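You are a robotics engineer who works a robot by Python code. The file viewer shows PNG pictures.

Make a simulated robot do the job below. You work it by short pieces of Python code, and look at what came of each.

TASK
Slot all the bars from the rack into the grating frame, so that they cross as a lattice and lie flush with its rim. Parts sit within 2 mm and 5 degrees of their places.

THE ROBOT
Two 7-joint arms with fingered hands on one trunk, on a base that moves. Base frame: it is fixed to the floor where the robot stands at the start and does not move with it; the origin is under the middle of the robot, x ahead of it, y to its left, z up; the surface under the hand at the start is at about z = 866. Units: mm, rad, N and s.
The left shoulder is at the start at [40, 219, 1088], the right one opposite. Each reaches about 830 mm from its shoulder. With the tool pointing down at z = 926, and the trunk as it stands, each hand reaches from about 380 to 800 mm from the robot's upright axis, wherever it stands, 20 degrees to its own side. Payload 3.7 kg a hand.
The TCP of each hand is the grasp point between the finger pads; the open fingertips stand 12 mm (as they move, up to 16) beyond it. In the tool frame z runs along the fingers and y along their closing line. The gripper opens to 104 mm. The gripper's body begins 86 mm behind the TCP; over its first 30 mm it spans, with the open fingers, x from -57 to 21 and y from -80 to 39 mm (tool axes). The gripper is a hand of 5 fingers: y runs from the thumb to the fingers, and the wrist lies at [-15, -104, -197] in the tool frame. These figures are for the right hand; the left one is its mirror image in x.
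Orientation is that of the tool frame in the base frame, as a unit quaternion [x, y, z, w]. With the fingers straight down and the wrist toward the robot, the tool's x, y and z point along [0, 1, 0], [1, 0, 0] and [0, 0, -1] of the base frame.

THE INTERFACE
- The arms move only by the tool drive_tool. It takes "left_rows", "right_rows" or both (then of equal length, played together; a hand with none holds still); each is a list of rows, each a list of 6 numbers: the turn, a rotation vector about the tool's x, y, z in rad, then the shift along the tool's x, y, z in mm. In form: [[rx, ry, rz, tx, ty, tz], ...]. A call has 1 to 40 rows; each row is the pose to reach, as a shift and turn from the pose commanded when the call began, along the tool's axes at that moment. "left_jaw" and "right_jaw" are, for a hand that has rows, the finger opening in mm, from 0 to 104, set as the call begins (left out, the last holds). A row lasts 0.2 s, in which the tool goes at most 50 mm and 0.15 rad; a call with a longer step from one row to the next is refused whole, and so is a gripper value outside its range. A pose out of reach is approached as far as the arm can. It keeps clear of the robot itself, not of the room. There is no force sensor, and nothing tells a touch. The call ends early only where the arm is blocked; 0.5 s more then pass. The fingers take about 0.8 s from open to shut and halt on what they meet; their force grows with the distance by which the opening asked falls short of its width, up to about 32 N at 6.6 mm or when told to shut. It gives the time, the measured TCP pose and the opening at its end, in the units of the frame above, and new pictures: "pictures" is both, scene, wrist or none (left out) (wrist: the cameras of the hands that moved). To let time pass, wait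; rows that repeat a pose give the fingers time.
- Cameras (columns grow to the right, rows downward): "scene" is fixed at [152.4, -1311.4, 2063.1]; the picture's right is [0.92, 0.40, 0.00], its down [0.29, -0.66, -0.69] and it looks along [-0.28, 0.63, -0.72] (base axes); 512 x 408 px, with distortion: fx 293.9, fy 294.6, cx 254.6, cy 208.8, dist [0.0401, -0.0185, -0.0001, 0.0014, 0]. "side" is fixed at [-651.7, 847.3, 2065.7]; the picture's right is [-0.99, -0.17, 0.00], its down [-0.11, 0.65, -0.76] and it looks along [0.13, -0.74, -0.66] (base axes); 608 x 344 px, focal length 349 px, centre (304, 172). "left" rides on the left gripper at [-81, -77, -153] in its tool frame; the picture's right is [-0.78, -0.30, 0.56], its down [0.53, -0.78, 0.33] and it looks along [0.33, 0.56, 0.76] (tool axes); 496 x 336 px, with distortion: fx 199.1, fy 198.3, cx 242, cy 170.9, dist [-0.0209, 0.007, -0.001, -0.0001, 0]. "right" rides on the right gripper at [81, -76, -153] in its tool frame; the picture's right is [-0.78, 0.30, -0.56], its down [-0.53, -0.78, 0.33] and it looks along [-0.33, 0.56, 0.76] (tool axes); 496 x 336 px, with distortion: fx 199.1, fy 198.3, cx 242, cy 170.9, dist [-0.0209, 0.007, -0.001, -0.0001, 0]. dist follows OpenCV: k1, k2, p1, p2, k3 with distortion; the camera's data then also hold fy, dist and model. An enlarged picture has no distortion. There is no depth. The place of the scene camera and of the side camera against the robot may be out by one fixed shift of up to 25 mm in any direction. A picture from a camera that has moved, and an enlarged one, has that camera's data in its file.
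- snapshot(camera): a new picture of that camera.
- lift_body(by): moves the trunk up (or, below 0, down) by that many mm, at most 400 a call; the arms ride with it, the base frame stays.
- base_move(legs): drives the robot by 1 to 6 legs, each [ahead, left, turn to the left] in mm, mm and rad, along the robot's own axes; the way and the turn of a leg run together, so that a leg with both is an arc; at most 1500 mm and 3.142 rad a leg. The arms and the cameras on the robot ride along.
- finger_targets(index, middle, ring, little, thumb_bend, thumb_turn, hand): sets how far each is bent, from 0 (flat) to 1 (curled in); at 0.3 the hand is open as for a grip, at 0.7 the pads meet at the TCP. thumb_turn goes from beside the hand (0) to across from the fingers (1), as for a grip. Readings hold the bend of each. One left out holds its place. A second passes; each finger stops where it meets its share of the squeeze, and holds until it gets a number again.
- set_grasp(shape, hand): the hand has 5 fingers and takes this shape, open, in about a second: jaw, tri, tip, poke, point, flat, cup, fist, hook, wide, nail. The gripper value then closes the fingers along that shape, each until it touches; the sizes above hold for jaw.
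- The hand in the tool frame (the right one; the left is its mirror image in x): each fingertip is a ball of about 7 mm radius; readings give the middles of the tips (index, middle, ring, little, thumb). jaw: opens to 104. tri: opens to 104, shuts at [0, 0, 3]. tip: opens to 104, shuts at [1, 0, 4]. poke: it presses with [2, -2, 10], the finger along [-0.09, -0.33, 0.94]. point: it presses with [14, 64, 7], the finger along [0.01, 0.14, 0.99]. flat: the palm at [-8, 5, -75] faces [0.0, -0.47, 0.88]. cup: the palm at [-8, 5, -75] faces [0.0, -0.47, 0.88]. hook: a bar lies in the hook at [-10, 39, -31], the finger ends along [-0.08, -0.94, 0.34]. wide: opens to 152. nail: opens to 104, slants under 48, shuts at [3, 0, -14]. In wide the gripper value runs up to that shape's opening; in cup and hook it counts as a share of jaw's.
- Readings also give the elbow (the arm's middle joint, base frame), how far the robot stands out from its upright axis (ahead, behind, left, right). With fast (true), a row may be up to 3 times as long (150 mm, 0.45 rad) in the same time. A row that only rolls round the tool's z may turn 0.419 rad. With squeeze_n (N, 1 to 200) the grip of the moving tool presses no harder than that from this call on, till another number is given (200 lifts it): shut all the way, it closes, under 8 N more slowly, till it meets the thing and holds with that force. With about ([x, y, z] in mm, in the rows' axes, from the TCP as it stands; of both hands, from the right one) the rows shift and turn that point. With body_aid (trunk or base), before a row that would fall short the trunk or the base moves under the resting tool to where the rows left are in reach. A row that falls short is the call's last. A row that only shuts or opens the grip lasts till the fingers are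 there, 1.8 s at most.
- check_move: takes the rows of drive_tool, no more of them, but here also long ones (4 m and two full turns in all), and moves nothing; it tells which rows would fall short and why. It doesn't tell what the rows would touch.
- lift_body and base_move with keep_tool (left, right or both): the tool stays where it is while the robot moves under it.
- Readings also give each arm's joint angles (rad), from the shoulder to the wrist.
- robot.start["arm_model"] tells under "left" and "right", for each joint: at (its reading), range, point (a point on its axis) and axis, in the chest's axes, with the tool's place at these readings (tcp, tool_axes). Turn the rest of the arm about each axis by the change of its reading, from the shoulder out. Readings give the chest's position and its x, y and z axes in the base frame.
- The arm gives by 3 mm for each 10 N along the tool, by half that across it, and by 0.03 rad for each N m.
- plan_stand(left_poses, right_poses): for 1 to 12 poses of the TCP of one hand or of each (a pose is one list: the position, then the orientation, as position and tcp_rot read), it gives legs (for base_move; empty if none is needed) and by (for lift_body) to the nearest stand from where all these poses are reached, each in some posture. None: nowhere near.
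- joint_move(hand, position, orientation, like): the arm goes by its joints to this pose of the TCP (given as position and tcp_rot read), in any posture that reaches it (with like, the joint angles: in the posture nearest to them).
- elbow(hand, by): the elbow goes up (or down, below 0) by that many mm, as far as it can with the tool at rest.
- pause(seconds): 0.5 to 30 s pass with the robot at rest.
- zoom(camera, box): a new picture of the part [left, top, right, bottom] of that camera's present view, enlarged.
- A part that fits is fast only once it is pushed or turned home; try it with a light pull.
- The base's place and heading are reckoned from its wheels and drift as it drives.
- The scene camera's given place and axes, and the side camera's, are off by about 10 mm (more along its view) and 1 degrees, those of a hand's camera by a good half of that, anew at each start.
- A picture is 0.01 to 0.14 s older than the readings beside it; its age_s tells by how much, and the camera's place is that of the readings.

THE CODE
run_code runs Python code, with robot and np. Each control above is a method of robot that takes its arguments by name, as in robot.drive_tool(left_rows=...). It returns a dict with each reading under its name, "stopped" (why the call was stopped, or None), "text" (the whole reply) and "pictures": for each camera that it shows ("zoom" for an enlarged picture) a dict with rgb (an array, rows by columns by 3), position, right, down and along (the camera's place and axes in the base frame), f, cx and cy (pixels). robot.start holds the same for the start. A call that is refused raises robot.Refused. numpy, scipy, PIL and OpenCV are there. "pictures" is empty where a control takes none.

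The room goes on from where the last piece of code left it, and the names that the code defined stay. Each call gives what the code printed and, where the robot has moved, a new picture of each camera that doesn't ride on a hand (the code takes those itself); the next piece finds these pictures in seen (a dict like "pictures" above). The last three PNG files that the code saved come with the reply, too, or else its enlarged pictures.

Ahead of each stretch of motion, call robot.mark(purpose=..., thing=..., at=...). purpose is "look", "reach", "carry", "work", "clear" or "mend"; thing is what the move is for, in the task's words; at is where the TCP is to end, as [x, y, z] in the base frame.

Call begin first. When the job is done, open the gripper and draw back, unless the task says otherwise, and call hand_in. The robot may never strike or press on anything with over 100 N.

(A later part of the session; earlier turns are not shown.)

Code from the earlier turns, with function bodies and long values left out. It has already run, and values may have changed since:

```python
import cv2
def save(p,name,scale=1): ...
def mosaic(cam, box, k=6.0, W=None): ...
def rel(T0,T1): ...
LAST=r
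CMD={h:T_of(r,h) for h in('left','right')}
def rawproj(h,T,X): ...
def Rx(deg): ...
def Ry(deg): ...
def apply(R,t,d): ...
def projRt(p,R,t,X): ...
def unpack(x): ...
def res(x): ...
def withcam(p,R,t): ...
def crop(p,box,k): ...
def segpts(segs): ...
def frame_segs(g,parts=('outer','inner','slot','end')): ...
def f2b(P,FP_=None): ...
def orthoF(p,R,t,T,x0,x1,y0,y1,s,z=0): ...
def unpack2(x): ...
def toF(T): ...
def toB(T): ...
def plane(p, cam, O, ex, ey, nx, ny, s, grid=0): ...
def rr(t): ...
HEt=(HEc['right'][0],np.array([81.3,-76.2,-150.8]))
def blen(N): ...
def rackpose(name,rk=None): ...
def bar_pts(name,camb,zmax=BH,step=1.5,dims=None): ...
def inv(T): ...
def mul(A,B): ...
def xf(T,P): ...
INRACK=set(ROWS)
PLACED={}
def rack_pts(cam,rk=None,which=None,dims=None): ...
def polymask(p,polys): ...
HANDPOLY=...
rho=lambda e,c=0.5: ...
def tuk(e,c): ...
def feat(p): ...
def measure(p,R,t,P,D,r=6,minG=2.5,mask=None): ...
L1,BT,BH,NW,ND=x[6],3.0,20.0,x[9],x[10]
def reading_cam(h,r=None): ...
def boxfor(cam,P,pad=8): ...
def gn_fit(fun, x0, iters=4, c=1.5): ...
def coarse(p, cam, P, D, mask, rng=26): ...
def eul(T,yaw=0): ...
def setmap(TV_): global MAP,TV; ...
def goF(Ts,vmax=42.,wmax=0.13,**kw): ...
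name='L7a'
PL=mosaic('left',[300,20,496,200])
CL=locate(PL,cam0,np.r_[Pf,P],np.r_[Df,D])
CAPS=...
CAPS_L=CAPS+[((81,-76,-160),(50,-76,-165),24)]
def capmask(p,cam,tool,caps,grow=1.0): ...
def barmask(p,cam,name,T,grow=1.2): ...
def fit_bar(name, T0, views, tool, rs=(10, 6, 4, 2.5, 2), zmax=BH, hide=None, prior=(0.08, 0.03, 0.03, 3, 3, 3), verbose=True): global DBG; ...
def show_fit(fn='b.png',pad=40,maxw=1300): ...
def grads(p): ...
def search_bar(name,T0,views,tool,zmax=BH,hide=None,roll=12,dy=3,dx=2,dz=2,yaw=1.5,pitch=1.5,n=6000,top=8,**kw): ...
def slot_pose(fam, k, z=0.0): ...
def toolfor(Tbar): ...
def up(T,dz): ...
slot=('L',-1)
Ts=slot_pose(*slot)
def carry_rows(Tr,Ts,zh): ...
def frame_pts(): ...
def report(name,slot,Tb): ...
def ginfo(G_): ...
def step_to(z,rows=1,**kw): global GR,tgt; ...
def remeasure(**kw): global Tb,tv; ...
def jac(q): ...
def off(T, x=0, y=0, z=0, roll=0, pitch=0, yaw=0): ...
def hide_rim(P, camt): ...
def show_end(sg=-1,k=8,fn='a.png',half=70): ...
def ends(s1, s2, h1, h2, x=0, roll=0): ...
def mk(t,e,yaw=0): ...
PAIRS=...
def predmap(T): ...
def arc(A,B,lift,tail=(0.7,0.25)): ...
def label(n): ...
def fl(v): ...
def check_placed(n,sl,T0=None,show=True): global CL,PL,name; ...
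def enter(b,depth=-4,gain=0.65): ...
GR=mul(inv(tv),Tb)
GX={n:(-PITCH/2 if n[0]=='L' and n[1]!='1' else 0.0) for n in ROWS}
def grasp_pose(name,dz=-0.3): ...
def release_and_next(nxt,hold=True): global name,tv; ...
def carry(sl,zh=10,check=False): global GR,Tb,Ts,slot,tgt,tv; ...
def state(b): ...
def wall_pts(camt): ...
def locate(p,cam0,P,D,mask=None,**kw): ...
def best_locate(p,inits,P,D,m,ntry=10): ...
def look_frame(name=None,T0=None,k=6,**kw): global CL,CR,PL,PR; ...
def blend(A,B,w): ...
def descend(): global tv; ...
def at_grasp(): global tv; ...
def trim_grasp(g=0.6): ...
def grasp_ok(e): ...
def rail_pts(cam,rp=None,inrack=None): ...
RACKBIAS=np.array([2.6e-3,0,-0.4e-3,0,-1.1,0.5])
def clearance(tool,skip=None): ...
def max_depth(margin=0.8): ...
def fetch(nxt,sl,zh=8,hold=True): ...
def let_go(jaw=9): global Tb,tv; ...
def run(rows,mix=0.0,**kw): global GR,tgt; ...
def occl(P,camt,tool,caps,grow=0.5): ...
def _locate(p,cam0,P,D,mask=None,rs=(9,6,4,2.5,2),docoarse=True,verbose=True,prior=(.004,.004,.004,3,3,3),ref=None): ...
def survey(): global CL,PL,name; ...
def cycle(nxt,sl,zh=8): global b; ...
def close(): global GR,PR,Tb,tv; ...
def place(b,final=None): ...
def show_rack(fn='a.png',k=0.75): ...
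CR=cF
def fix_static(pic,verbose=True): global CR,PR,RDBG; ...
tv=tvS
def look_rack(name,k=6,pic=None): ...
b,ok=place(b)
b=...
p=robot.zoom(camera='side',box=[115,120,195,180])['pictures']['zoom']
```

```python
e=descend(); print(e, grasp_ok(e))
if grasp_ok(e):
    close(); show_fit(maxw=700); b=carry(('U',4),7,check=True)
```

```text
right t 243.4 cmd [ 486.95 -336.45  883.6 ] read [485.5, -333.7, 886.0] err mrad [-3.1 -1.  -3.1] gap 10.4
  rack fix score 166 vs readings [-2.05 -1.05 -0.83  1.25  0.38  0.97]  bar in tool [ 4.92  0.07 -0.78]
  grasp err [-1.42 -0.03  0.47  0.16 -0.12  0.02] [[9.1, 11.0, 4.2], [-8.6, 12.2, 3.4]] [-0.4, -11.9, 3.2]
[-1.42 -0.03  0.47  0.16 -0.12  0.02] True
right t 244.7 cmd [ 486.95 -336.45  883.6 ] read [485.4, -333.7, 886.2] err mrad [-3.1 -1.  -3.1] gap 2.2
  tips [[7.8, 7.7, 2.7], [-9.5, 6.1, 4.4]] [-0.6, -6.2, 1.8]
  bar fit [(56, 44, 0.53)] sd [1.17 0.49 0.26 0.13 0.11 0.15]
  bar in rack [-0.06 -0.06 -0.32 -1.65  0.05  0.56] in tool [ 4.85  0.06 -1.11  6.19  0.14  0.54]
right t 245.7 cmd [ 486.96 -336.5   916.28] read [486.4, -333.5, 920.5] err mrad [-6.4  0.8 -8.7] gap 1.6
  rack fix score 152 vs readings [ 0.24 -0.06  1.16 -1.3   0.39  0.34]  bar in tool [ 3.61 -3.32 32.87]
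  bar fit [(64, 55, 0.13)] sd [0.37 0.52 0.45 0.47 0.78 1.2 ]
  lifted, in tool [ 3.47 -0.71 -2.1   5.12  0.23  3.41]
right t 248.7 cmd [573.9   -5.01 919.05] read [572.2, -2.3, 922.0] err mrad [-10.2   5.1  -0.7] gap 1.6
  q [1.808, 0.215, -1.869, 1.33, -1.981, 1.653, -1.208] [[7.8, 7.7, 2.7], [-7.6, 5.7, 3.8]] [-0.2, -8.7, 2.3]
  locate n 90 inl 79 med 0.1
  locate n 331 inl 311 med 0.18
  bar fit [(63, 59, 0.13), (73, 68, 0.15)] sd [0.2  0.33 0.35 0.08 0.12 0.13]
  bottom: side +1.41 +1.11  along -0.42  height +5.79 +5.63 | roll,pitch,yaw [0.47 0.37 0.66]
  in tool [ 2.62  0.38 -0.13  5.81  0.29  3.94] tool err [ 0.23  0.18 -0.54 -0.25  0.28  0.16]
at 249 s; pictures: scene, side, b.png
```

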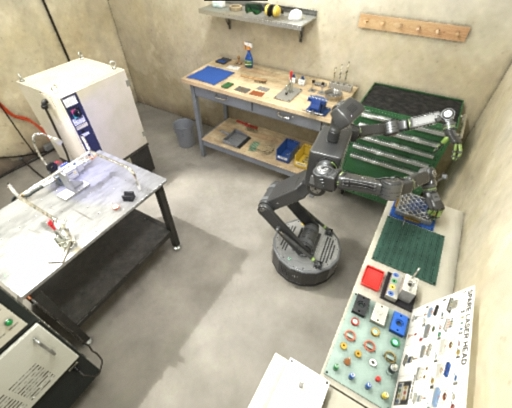

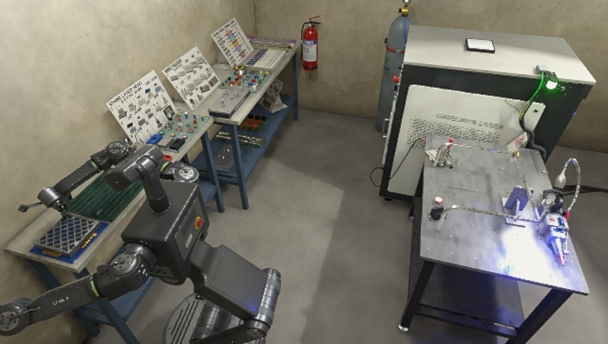

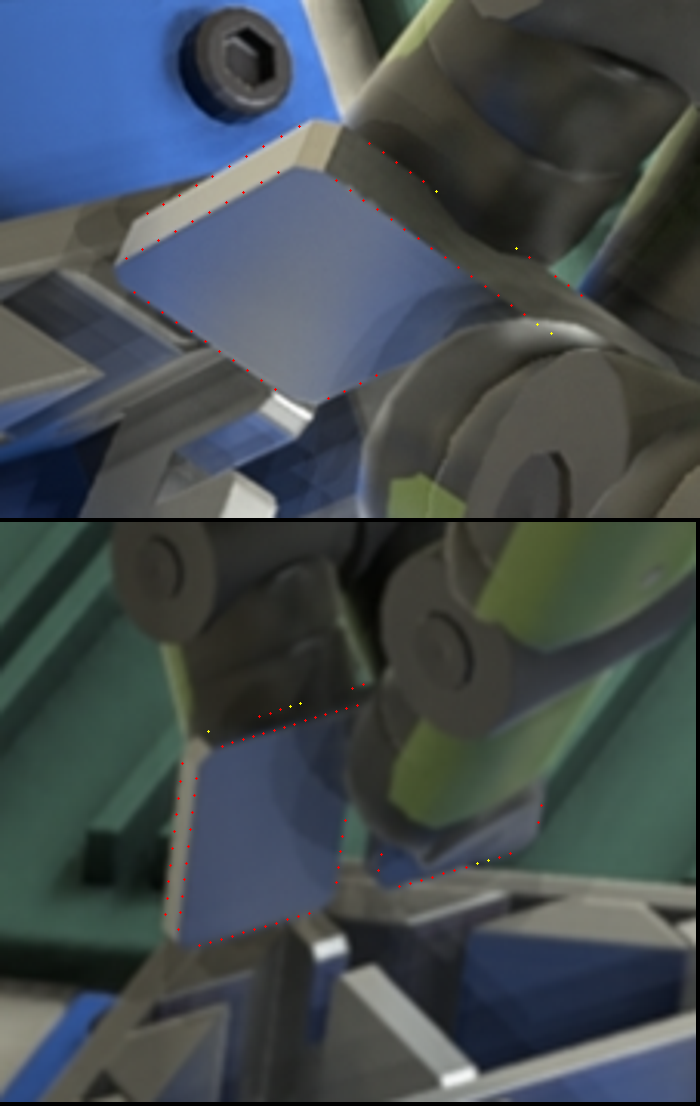

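```python
b,ok=place(b); print(ok, max_depth(0.5))
```

```text
right t 249.4 cmd [573.4   -3.36 916.16] read [571.2, -0.0, 919.0] err mrad [-2.7  8.8 -0.3] gap 1.6
  q [1.805, 0.213, -1.871, 1.337, -1.984, 1.648, -1.206] [[7.8, 7.7, 2.7], [-7.6, 5.7, 3.8]] [-0.2, -8.7, 2.3]
  locate n 88 inl 74 med 0.13
  locate n 307 inl 294 med 0.18
  bar fit [(65, 61, 0.13), (70, 66, 0.16)] sd [0.19 0.33 0.36 0.08 0.12 0.14]
  bottom: side -1.13 -1.17  along -0.03  height +2.74 +2.70 | roll,pitch,yaw [0.38 0.1  0.08]
  in tool [ 2.66  0.39 -0.15  5.8   0.16  3.84] tool err [-0.05 -0.78 -0.17  0.38  0.24  0.2 ]
right t 250.2 cmd [573.67  -3.67 911.75] read [572.4, -1.2, 913.2] err mrad [-1.1  6.9  0.6] gap 1.6
  q [1.798, 0.206, -1.88, 1.33, -1.991, 1.646, -1.204] [[7.8, 7.7, 2.7], [-7.6, 5.7, 3.8]] [-0.2, -8.7, 2.3]
  wide search
  locate n 77 inl 71 med 0.09
  locate n 302 inl 288 med 0.17
  bar fit [(45, 30, 0.58), (41, 37, 0.33)] sd [0.87 0.64 0.61 0.15 0.17 0.28]
  bottom: side +3.70 +2.67  along -0.95  height -3.68 -2.39 | roll,pitch,yaw [-8.01 -3.03  2.1 ]
  in tool [ 1.34  1.06  0.95 -2.3  -3.56  5.73] tool err [1.42 0.21 0.55 0.18 0.33 0.02]
POOR FIT
False -7.75
at 250 s; pictures: scene, side, b.png
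```

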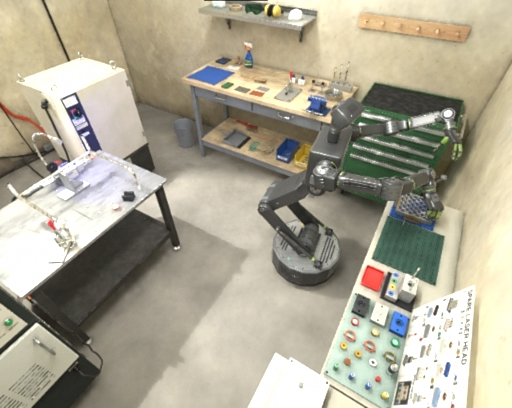

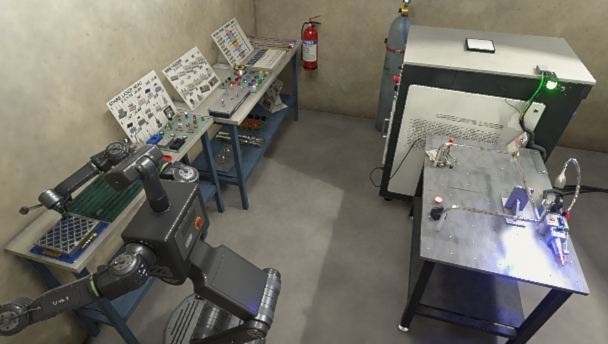

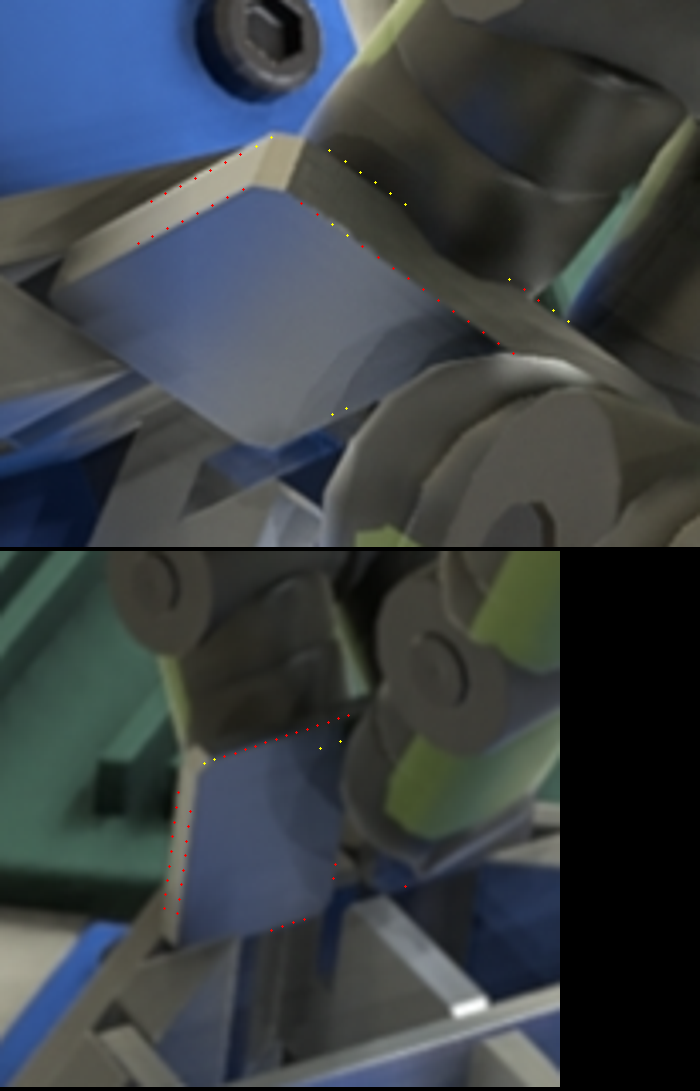

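```python
views=[(PR,CR,CAPS),(PL,CL,CAPS_L)]
T0=mul(tv,GR); report(name,slot,T0)
for kw in (dict(hide=hide_rim),dict()):
  for T00 in (T0,up(T0,1.5)):
    T=search_bar(name,T00,views,tv,roll=10,dy=2,dx=1.5,dz=2,yaw=4,pitch=6,n=40000,prior=(.2,.1,.1,3,3,3),**kw); report(name,slot,T); print('   in tool',ginfo(mul(inv(tv),T)))
Tb=T; show_fit(maxw=900)
save(PR,'a.png',1.3)
```

```text
bottom: side -0.51 -0.52  along +1.53  height -2.15 -2.29 | roll,pitch,yaw [0.2  0.32 0.02]
  bar fit [(48, 35, 0.53), (53, 47, 0.42)] sd [0.71 0.53 0.56 0.15 0.17 0.25]
  bottom: side +3.51 +2.57  along -0.89  height -3.60 -2.24 | roll,pitch,yaw [-7.77 -3.15  1.88]
   in tool [ 1.44  1.01  0.82 -2.05 -3.65  5.52]
  bar fit [(47, 33, 0.52), (50, 45, 0.35)] sd [0.78 0.6  0.59 0.15 0.17 0.26]
  bottom: side +3.66 +2.61  along -0.96  height -3.61 -2.27 | roll,pitch,yaw [-8.05 -3.15  2.12]
   in tool [ 1.38  1.01  0.86 -2.34 -3.68  5.75]
  bar fit [(63, 57, 0.22), (72, 37, 0.71)] sd [0.21 0.4  0.42 0.09 0.13 0.16]
  bottom: side -2.08 -1.93  along +2.49  height +0.53 +0.17 | roll,pitch,yaw [-0.28  0.8  -0.34]
   in tool [ 3.56 -0.95 -2.87  5.31  0.64  3.52]
  bar fit [(63, 57, 0.21), (71, 37, 0.7)] sd [0.21 0.39 0.42 0.09 0.13 0.16]
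  bottom: side -2.08 -1.93  along +2.49  height +0.53 +0.17 | roll,pitch,yaw [-0.28  0.8  -0.33]
   in tool [ 3.56 -0.95 -2.87  5.31  0.64  3.52]
at 250 s; pictures: b.png
```

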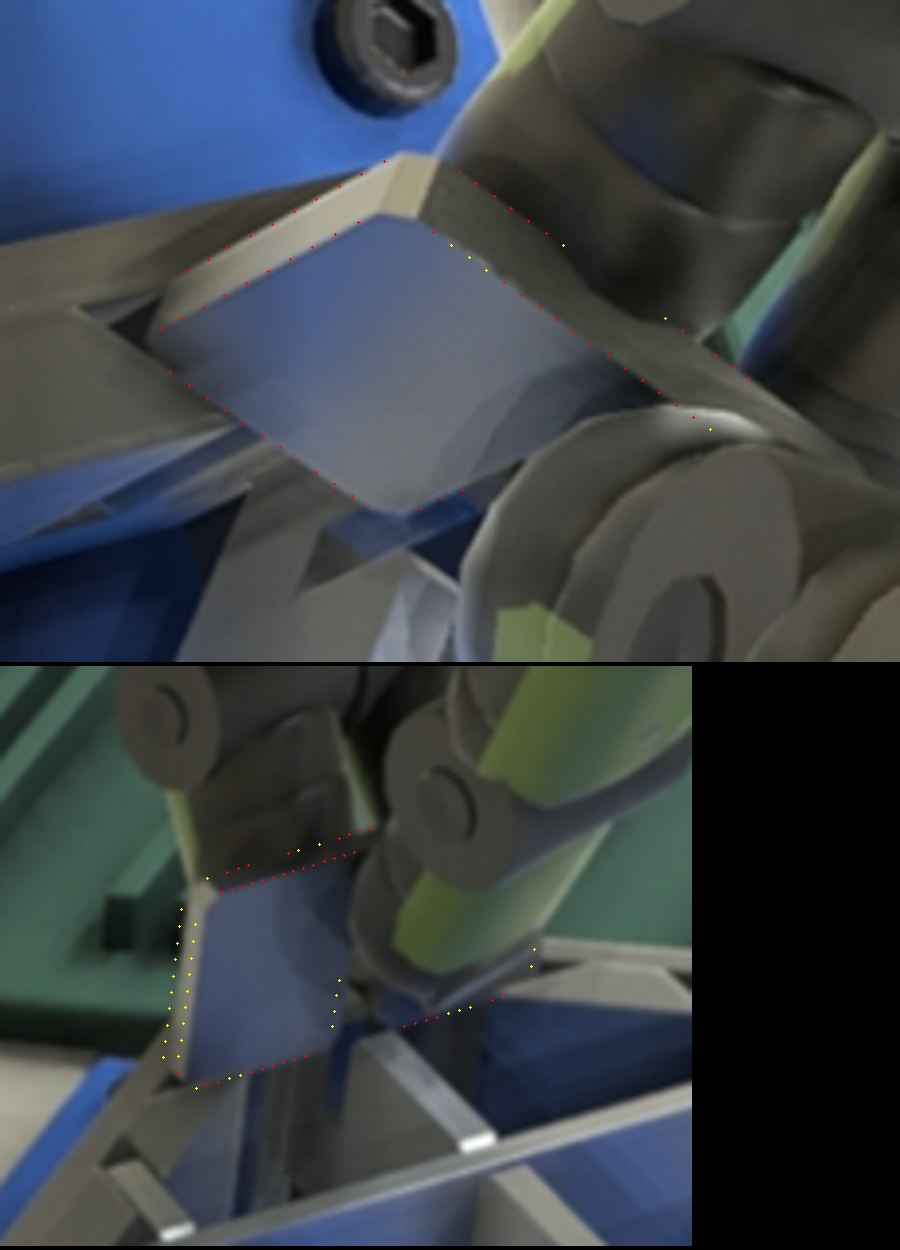

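```python
T=search_bar(name,T0,[(PL,CL,CAPS_L)],tv,roll=1,dy=2,dx=2,dz=2,yaw=1,pitch=1,n=20000,prior=(.01,.01,.01,1.5,1.5,1.5),hide=hide_rim); report(name,slot,T); print('   in tool',ginfo(mul(inv(tv),T)))
PRw=mosaic('right',[0,130,330,336],6)
P,D=frame_pts(); uv=projRt(PRw,*CR,P); im=PRw['rgb'].copy()
for q in uv:
    if 0<q[0]<im.shape[1] and 0<q[1]<im.shape[0]: cv2.circle(im,(int(q[0]),int(q[1])),2,(255,0,0),-1)
save({'rgb':im},'a.png',0.8)
```

```text
  bar fit [(54, 50, 0.11)] sd [0.47 0.44 0.5  0.55 1.1  0.75]
  bottom: side +1.36 +1.33  along +0.04  height -1.79 -1.88 | roll,pitch,yaw [-0.47  0.2   0.06]
   in tool [ 1.11  1.95 -0.39  5.14  0.02  3.88]
at 250 s; pictures: a.png
```

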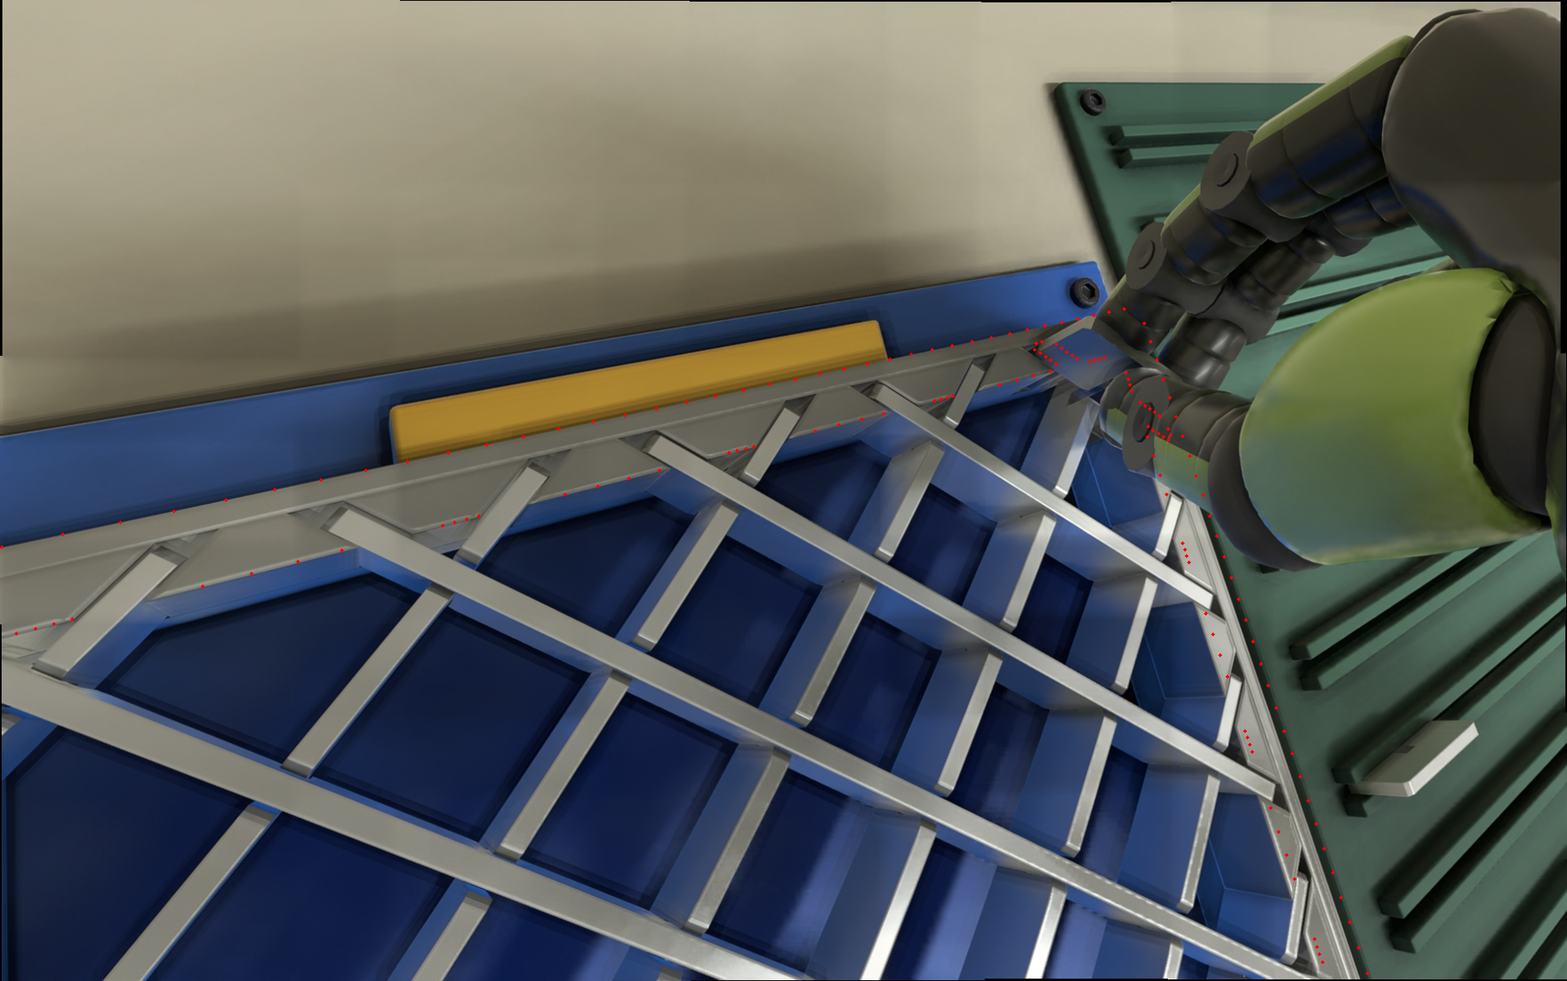

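```python
def lattice_pts(step=4.0):
    P=[];D=[]
    for n,(sl,T) in PLACED.items():
        if n==name: continue
        S=slot_pose(*sl); Lh=blen(int(n[1]))/2-4; xs=np.arange(-Lh,Lh,step)
        if True:
            ph=np.abs((xs+12.96)%25.92-12.96); xs=xs[ph>(4.5 if n[0]=='L' else 3.0)]
        for y in(-1.5,1.5):
            P.append(xf(S,np.c_[xs,np.full(len(xs),y),np.zeros(len(xs))])); D.append(np.tile(S[0][:,0],(len(xs),1)))
    return np.concatenate(P),np.concatenate(D)
_best_locate0=best_locate
def best_locate(p,inits,P,D,m,ntry=10):
    P3,D3=lattice_pts(); return _best_locate0(p,inits,np.r_[P,P3],np.r_[D,D3],m,ntry)
b=remeasure(hide=hide_rim,yaw=2.5,pitch=2.5)
P,D=frame_pts(); P3,D3=lattice_pts(); uv=projRt(PRw,*CR,np.r_[P,P3]); im=PRw['rgb'].copy()
for q in uv:
    if 0<q[0]<im.shape[1] and 0<q[1]<im.shape[0]: cv2.circle(im,(int(q[0]),int(q[1])),2,(255,0,0),-1)
save({'rgb':im},'a.png',0.8)
```

```text
locate n 79 inl 68 med 0.11
  locate n 302 inl 288 med 0.18
  bar fit [(57, 51, 0.15), (61, 56, 0.17)] sd [0.27 0.36 0.41 0.1  0.14 0.17]
  bottom: side -0.14 -0.10  along +0.81  height -0.89 -1.07 | roll,pitch,yaw [ 0.23  0.39 -0.1 ]
  in tool [ 2.57  0.27 -0.45  5.97  0.78  3.68] tool err [ 0.73  0.81 -0.37  0.06 -0.21  0.05]
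at 250 s; pictures: b.png, a.png
```

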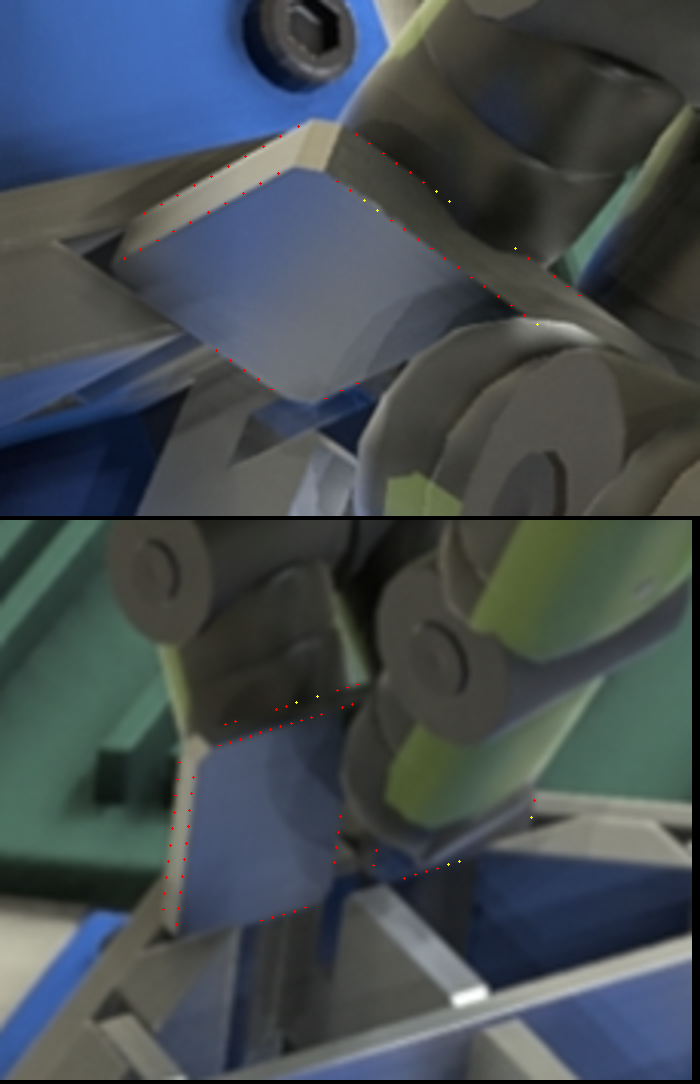

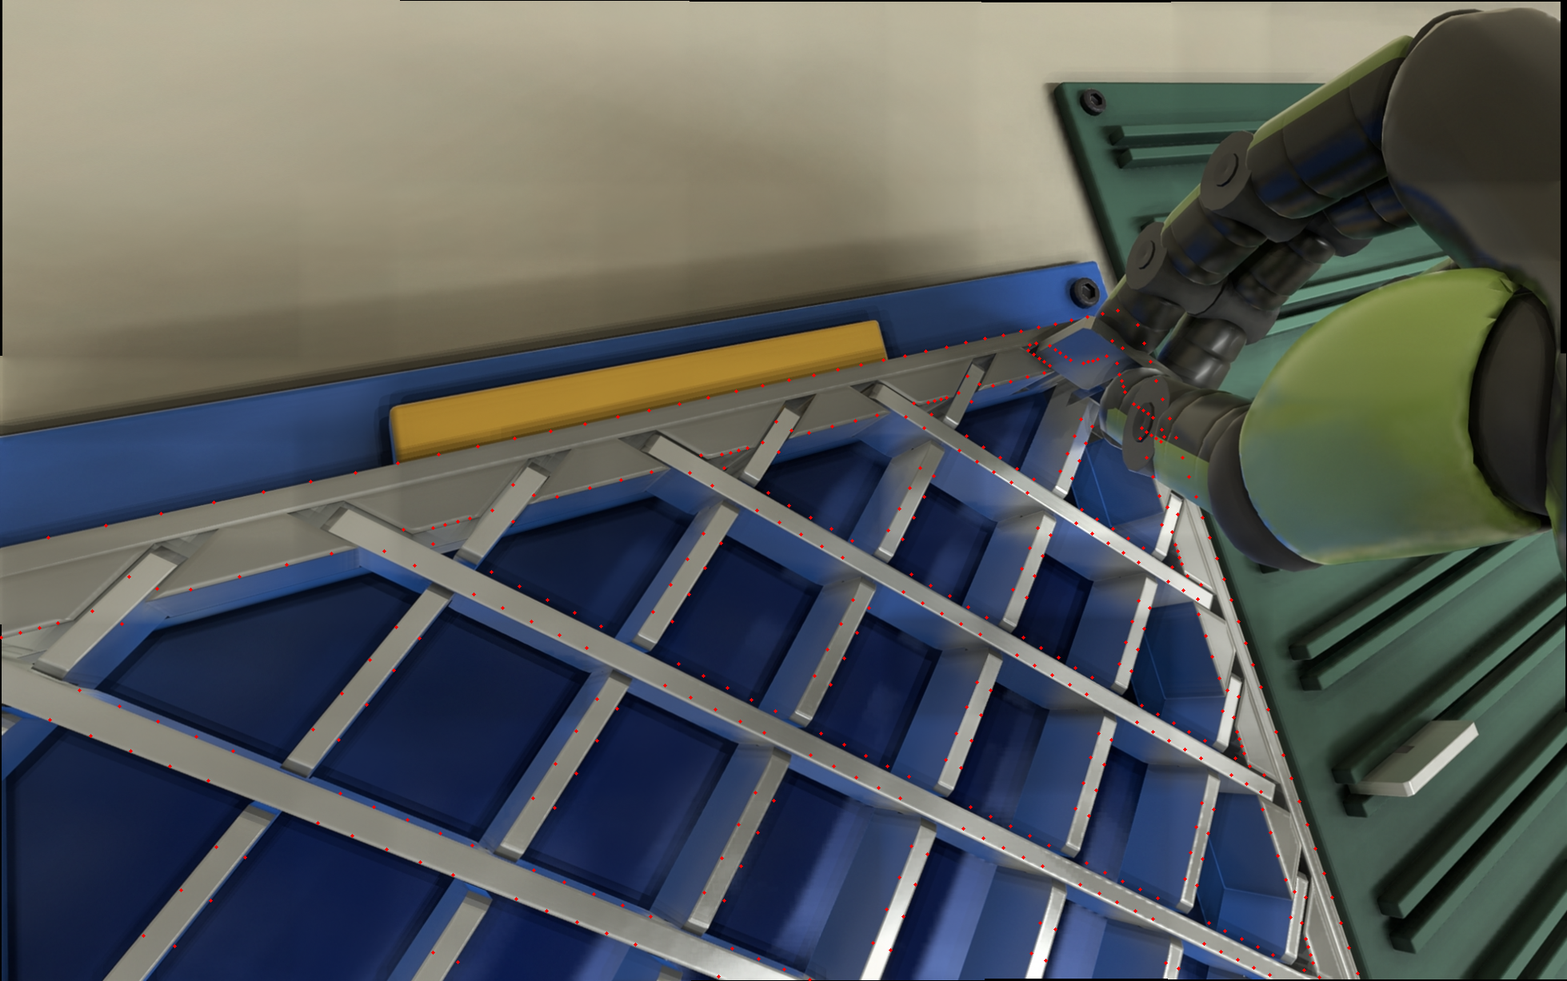

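```python
b,ok=place(b); print(ok, max_depth(0.5))
```

```text
right t 251.4 cmd [573.33  -3.96 905.75] read [570.0, -1.3, 908.6] err mrad [-3.4  1.   1.3] gap 1.6
  q [1.789, 0.199, -1.888, 1.325, -1.997, 1.648, -1.203] [[7.8, 7.7, 2.7], [-7.6, 5.7, 3.8]] [-0.4, -7.4, 2.5]
  locate n 82 inl 75 med 0.18
  locate n 300 inl 286 med 0.18
  bar fit [(48, 43, 0.16), (50, 44, 0.39)] sd [0.27 0.66 0.6  0.11 0.16 0.2 ]
  bottom: side -0.55 -0.63  along +0.17  height -6.55 -6.15 | roll,pitch,yaw [ 0.07 -0.88  0.17]
  in tool [ 2.66  0.53 -0.36  6.21  0.29  3.88] tool err [ 0.17 -0.7  -0.81 -0.13 -0.4  -0.07]
True -7.0
at 251 s; pictures: scene, side, b.png
```

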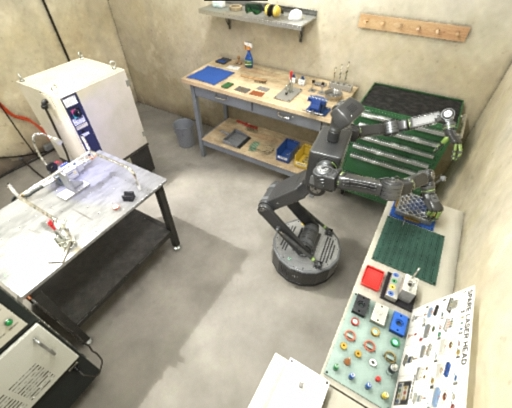

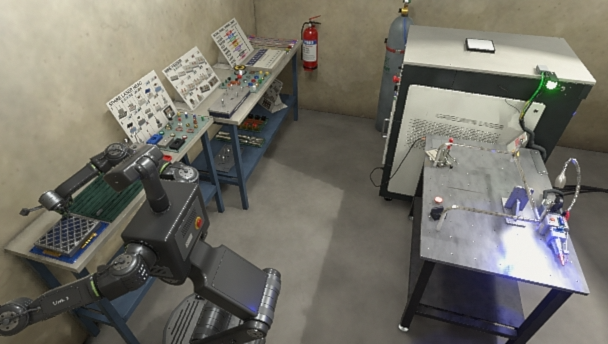

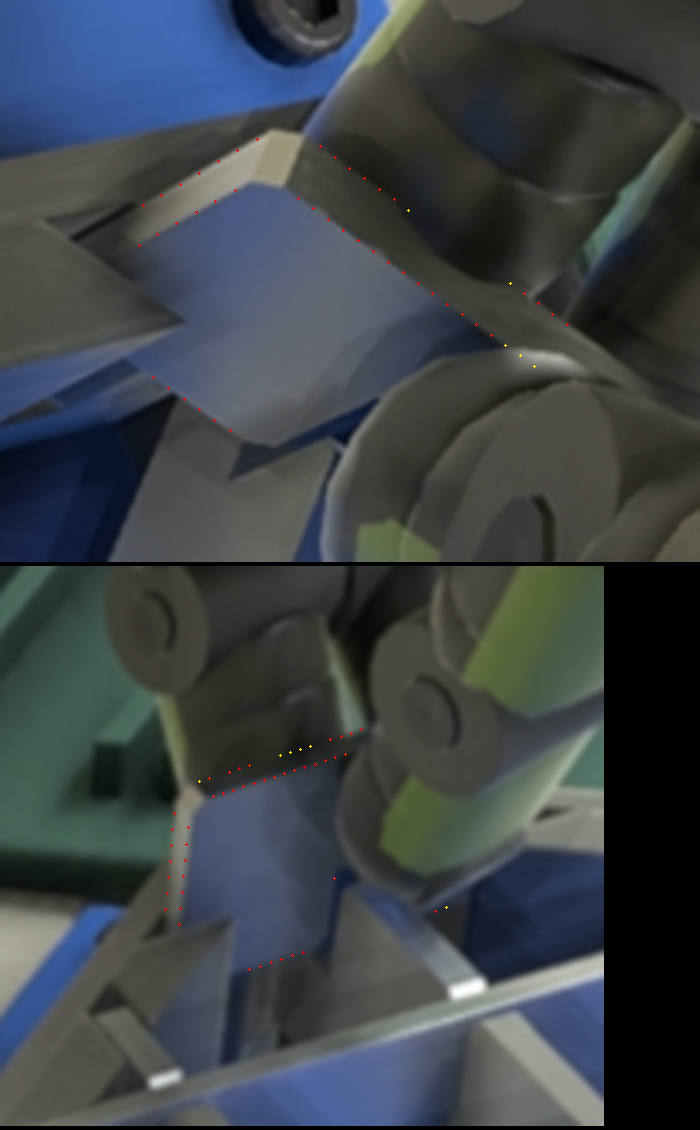

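```python
b=let_go()
```

```text
right t 252.5 cmd [573.33  -3.96 905.75] read [569.7, -1.4, 908.5] err mrad [-3.4  1.   1.3] gap 8.4
  bar fit [(22, 21, 0.09), (13, 13, 0.09)] sd [0.33 1.45 0.55 0.49 0.19 0.28]
  share 0.64  bottom: side -0.35 -0.39  along +1.64  height -19.84 -20.33 | roll,pitch,yaw [0.07 1.1  0.09]
at 254 s; pictures: scene, side, b.png
```

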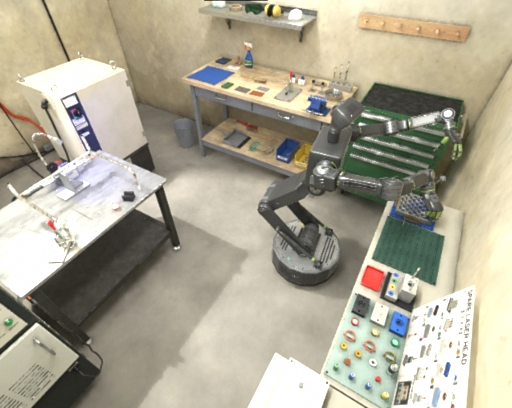

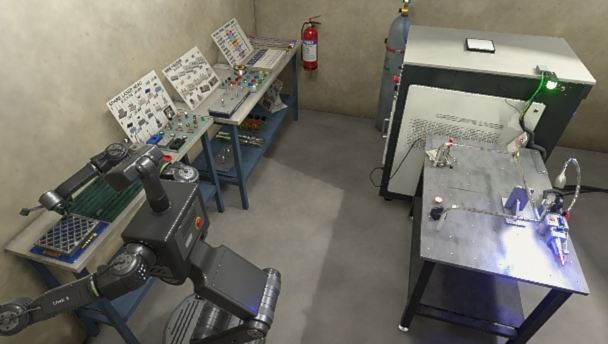

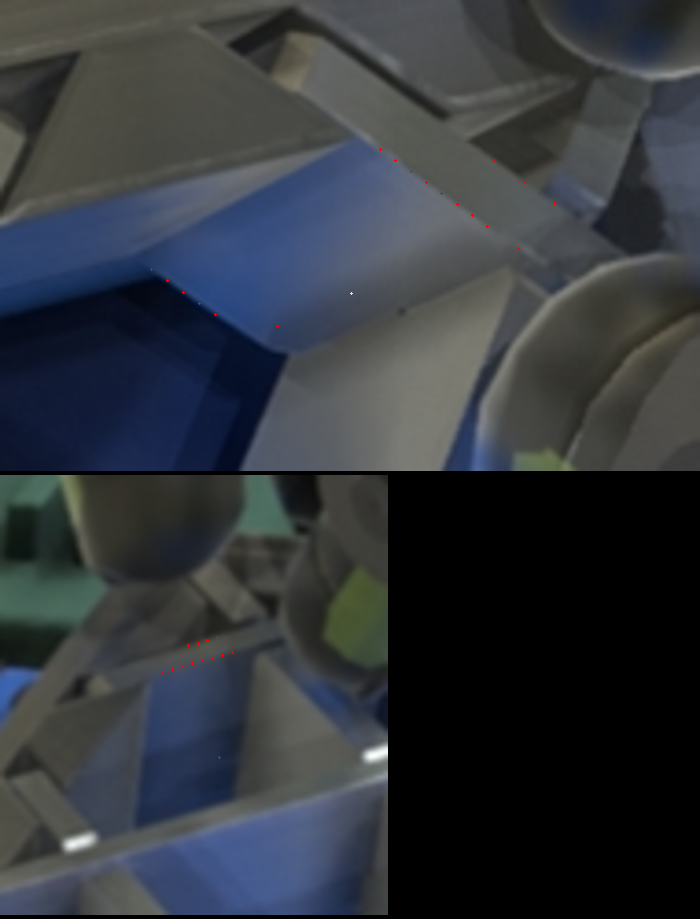

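```python
PLACED[name]=(slot,Ts)
release_and_next('U1a',False); show_rack()
```

```text
right t 254.8 cmd [573.33  -3.96 910.75] read [572.2, -0.7, 912.6] err mrad [-3.4  1.   1.3] gap 9.1
right t 256.9 cmd [461.65 -65.25 898.69] read [459.0, -64.3, 900.8] err mrad [ 2.1 -3.3 -8.2] gap 9.3
  rack fix score 176 vs readings [ 2.1  -1.48  3.66 -0.64 -0.05  0.72]  bar in tool [ 4.01 -1.89 12.84]
  hover err [-0.55 -0.16  1.73 -0.08  0.19 -0.21]
at 257 s; pictures: scene, side, a.png
```

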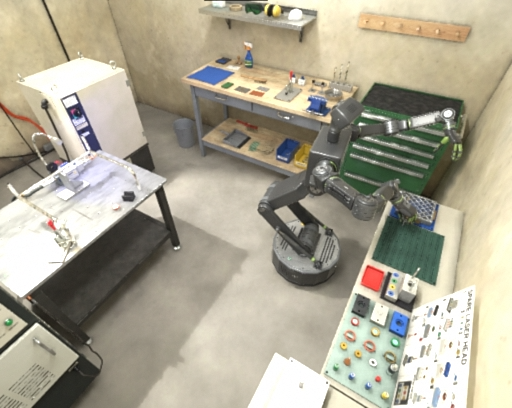

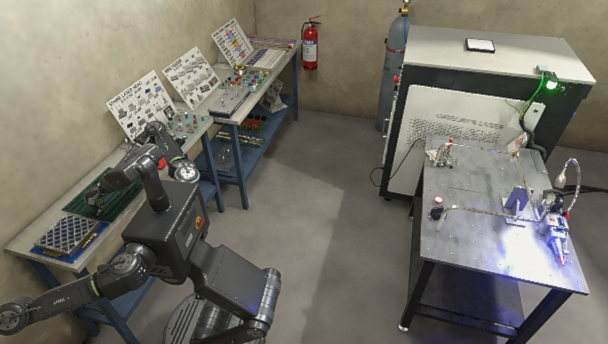

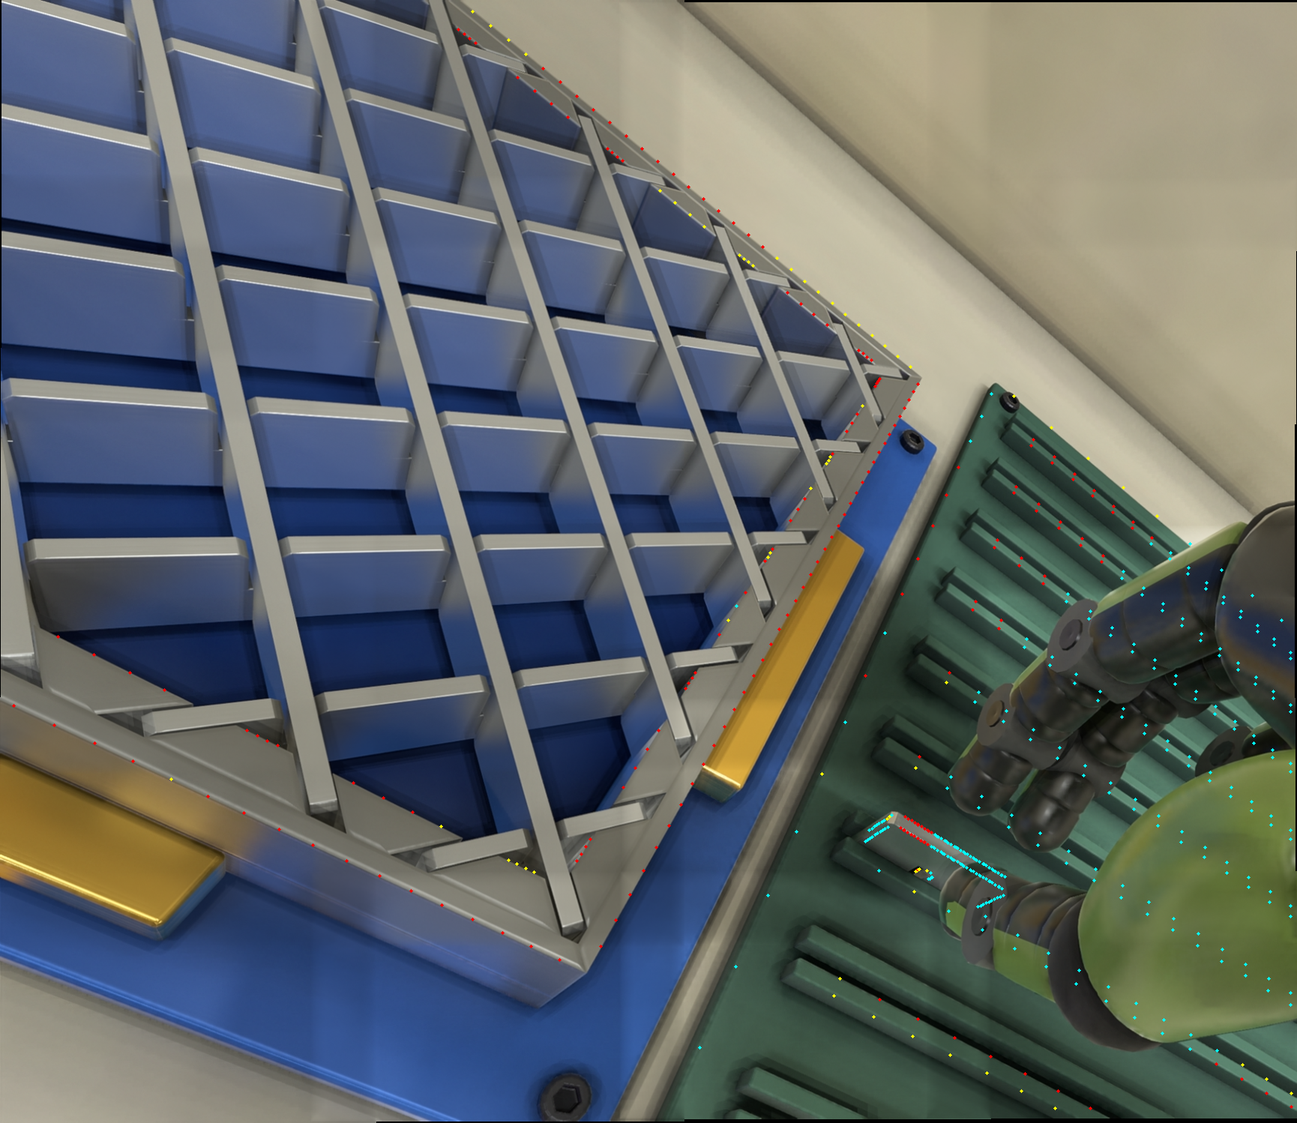

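```python
def fix_static(pic,verbose=True):
    global PR,CR,RDBG
    cam0=reading_cam('right'); cam1=apply(*cam0,RACKBIAS)
    Pf,Df=frame_pts(); P3,D3=lattice_pts(); Pr,Dr,kk=rail_pts(cam0); P=np.r_[Pf,P3,Pr[kk]];D=np.r_[Df,D3,Dr[kk]]
    PR=pic; m=polymask(PR,[HANDPOLY])
    for n_ in INRACK: m|=barmask(PR,cam1,n_,rackpose(n_),2)
    if name not in INRACK and name not in PLACED: m|=barmask(PR,cam1,name,mul(mul(cam1,inv(HEt)),GR),5)
    def sc(c_):
        mm,n,w=measure(PR,*c_,P,D,r=2,mask=m); return (w*np.exp(-0.5*(((projRt(PR,*c_,P)-mm)*n).sum(1)/0.6)**2)).sum()
    pr=dict(prior=(.003,.003,.003,1.5,1.5,1.5),ref=cam1,verbose=False)
    res=[]; rs=np.random.RandomState(0)
    for i in range(20):
        c_=apply(*cam1,rs.randn(6)*[.003,.003,.003,1,1,1.5]*(i>0)); c_=_locate(PR,c_,P,D,m,docoarse=i%2==0,rs=(10,6,4,2.5,2) if i%4<2 else (5,3,2),**pr); res.append((sc(c_),c_))
    res.sort(key=lambda a:-a[0])
    if verbose:
        for s_,c_ in res[:4]: print('  %.0f'%s_,np.round(np.array(rel(cam1,c_))*[1e3,1e3,1e3,1,1,1],2), np.round(xf(inv(mul(c_,inv(HEt))),rackpose(name)[1]),2))
    CR=res[0][1]; RDBG=(P,D,m); return mul(CR,inv(HEt))
tvS=fix_static(PR); print(ginfo(mul(inv(up(grasp_pose(name),15)),tvS))); show_rack(k=0.8)
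Tb=search_bar(name,rackpose(name),[(PR,CR,CAPS)],tvS,zmax=12.5,roll=7,dy=2,dx=2.0,dz=.4,yaw=0.5,pitch=1,prior=(.05,.01,.005,1,1,.15)); print(ginfo(mul(inv(rackpose(name)),Tb))); show_fit(maxw=700)
```

```text
423 [-2.44  1.5  -1.23 -0.52 -1.14 -0.76] [ 4.07 -1.38 14.64]
  423 [-2.57  1.42 -1.25 -0.49 -1.17 -0.78] [ 4.07 -1.38 14.66]
  423 [-2.56  1.43 -1.25 -0.5  -1.17 -0.77] [ 4.07 -1.38 14.65]
  423 [-2.58  1.43 -1.26 -0.5  -1.18 -0.78] [ 4.07 -1.38 14.66]
[-0.52 -0.62 -0.09  0.12 -0.18 -0.22]
  bar fit [(60, 58, 0.12)] sd [0.8  0.41 0.25 0.11 0.12 0.15]
[ 0.45  0.16 -0.26  0.65  0.14  0.07]
at 257 s; pictures: a.png, b.png
```

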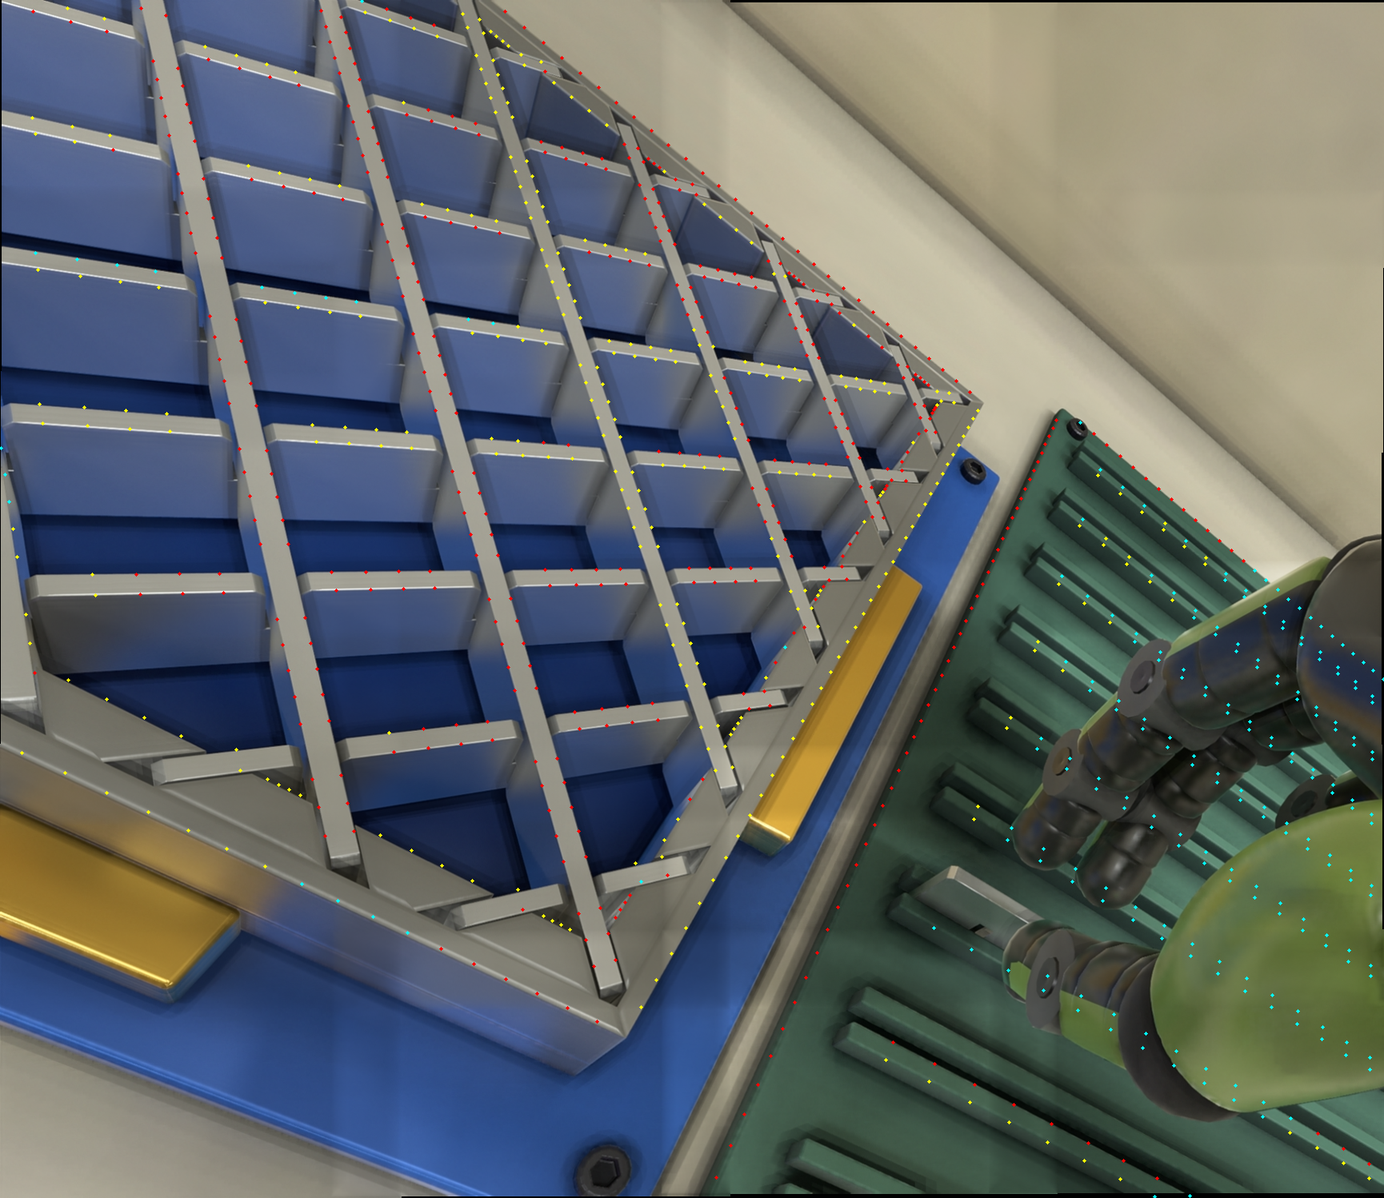

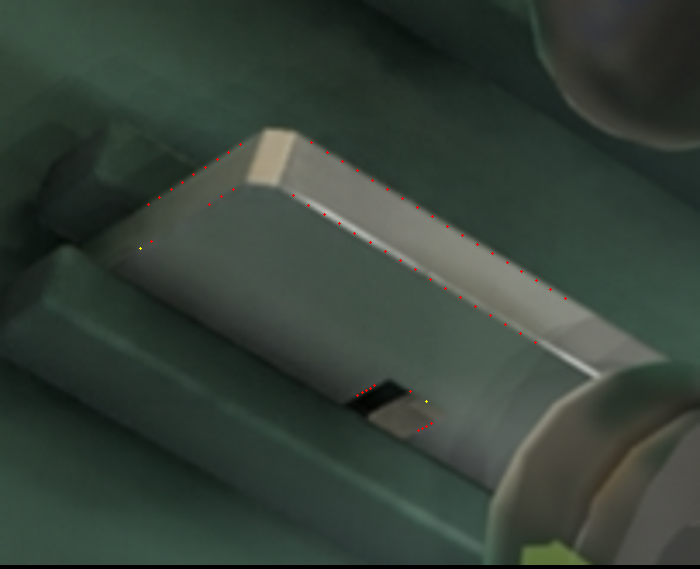

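```python
tv=tvS; PAIRS[-1]=(CMD['right'],tv)
def look_rack(name_,k=6,pic=None):
    return fix_static(mosaic('right',[20,20,310,270],6) if pic is None else pic)
e=descend(); print(e, grasp_ok(e))
if grasp_ok(e):
    close(); show_fit(maxw=700); b=carry(('U',-4),7,check=True)
```

```text
right t 258.6 cmd [462.01 -65.   883.7 ] read [459.8, -63.1, 885.3] err mrad [-5.   0.9 -5.3] gap 9.3
  384 [-2.63 -2.22 -0.76  0.01 -0.24  0.65] [ 2.89 -0.4   0.74]
  384 [-2.64 -2.21 -0.77  0.01 -0.24  0.65] [ 2.89 -0.41  0.74]
  384 [-2.48 -2.22 -0.72  0.01 -0.2   0.66] [ 2.9  -0.4   0.73]
  384 [-2.5  -2.17 -0.74 -0.   -0.21  0.66] [ 2.9  -0.41  0.73]
  grasp err [ 0.61  0.45 -1.04 -0.14  0.04 -0.06] [[9.0, 11.4, 3.3], [-9.0, 10.3, 3.7]] [0.3, -12.7, 3.3]
[ 0.61  0.45 -1.04 -0.14  0.04 -0.06] False
at 259 s; pictures: scene, side, b.png
```

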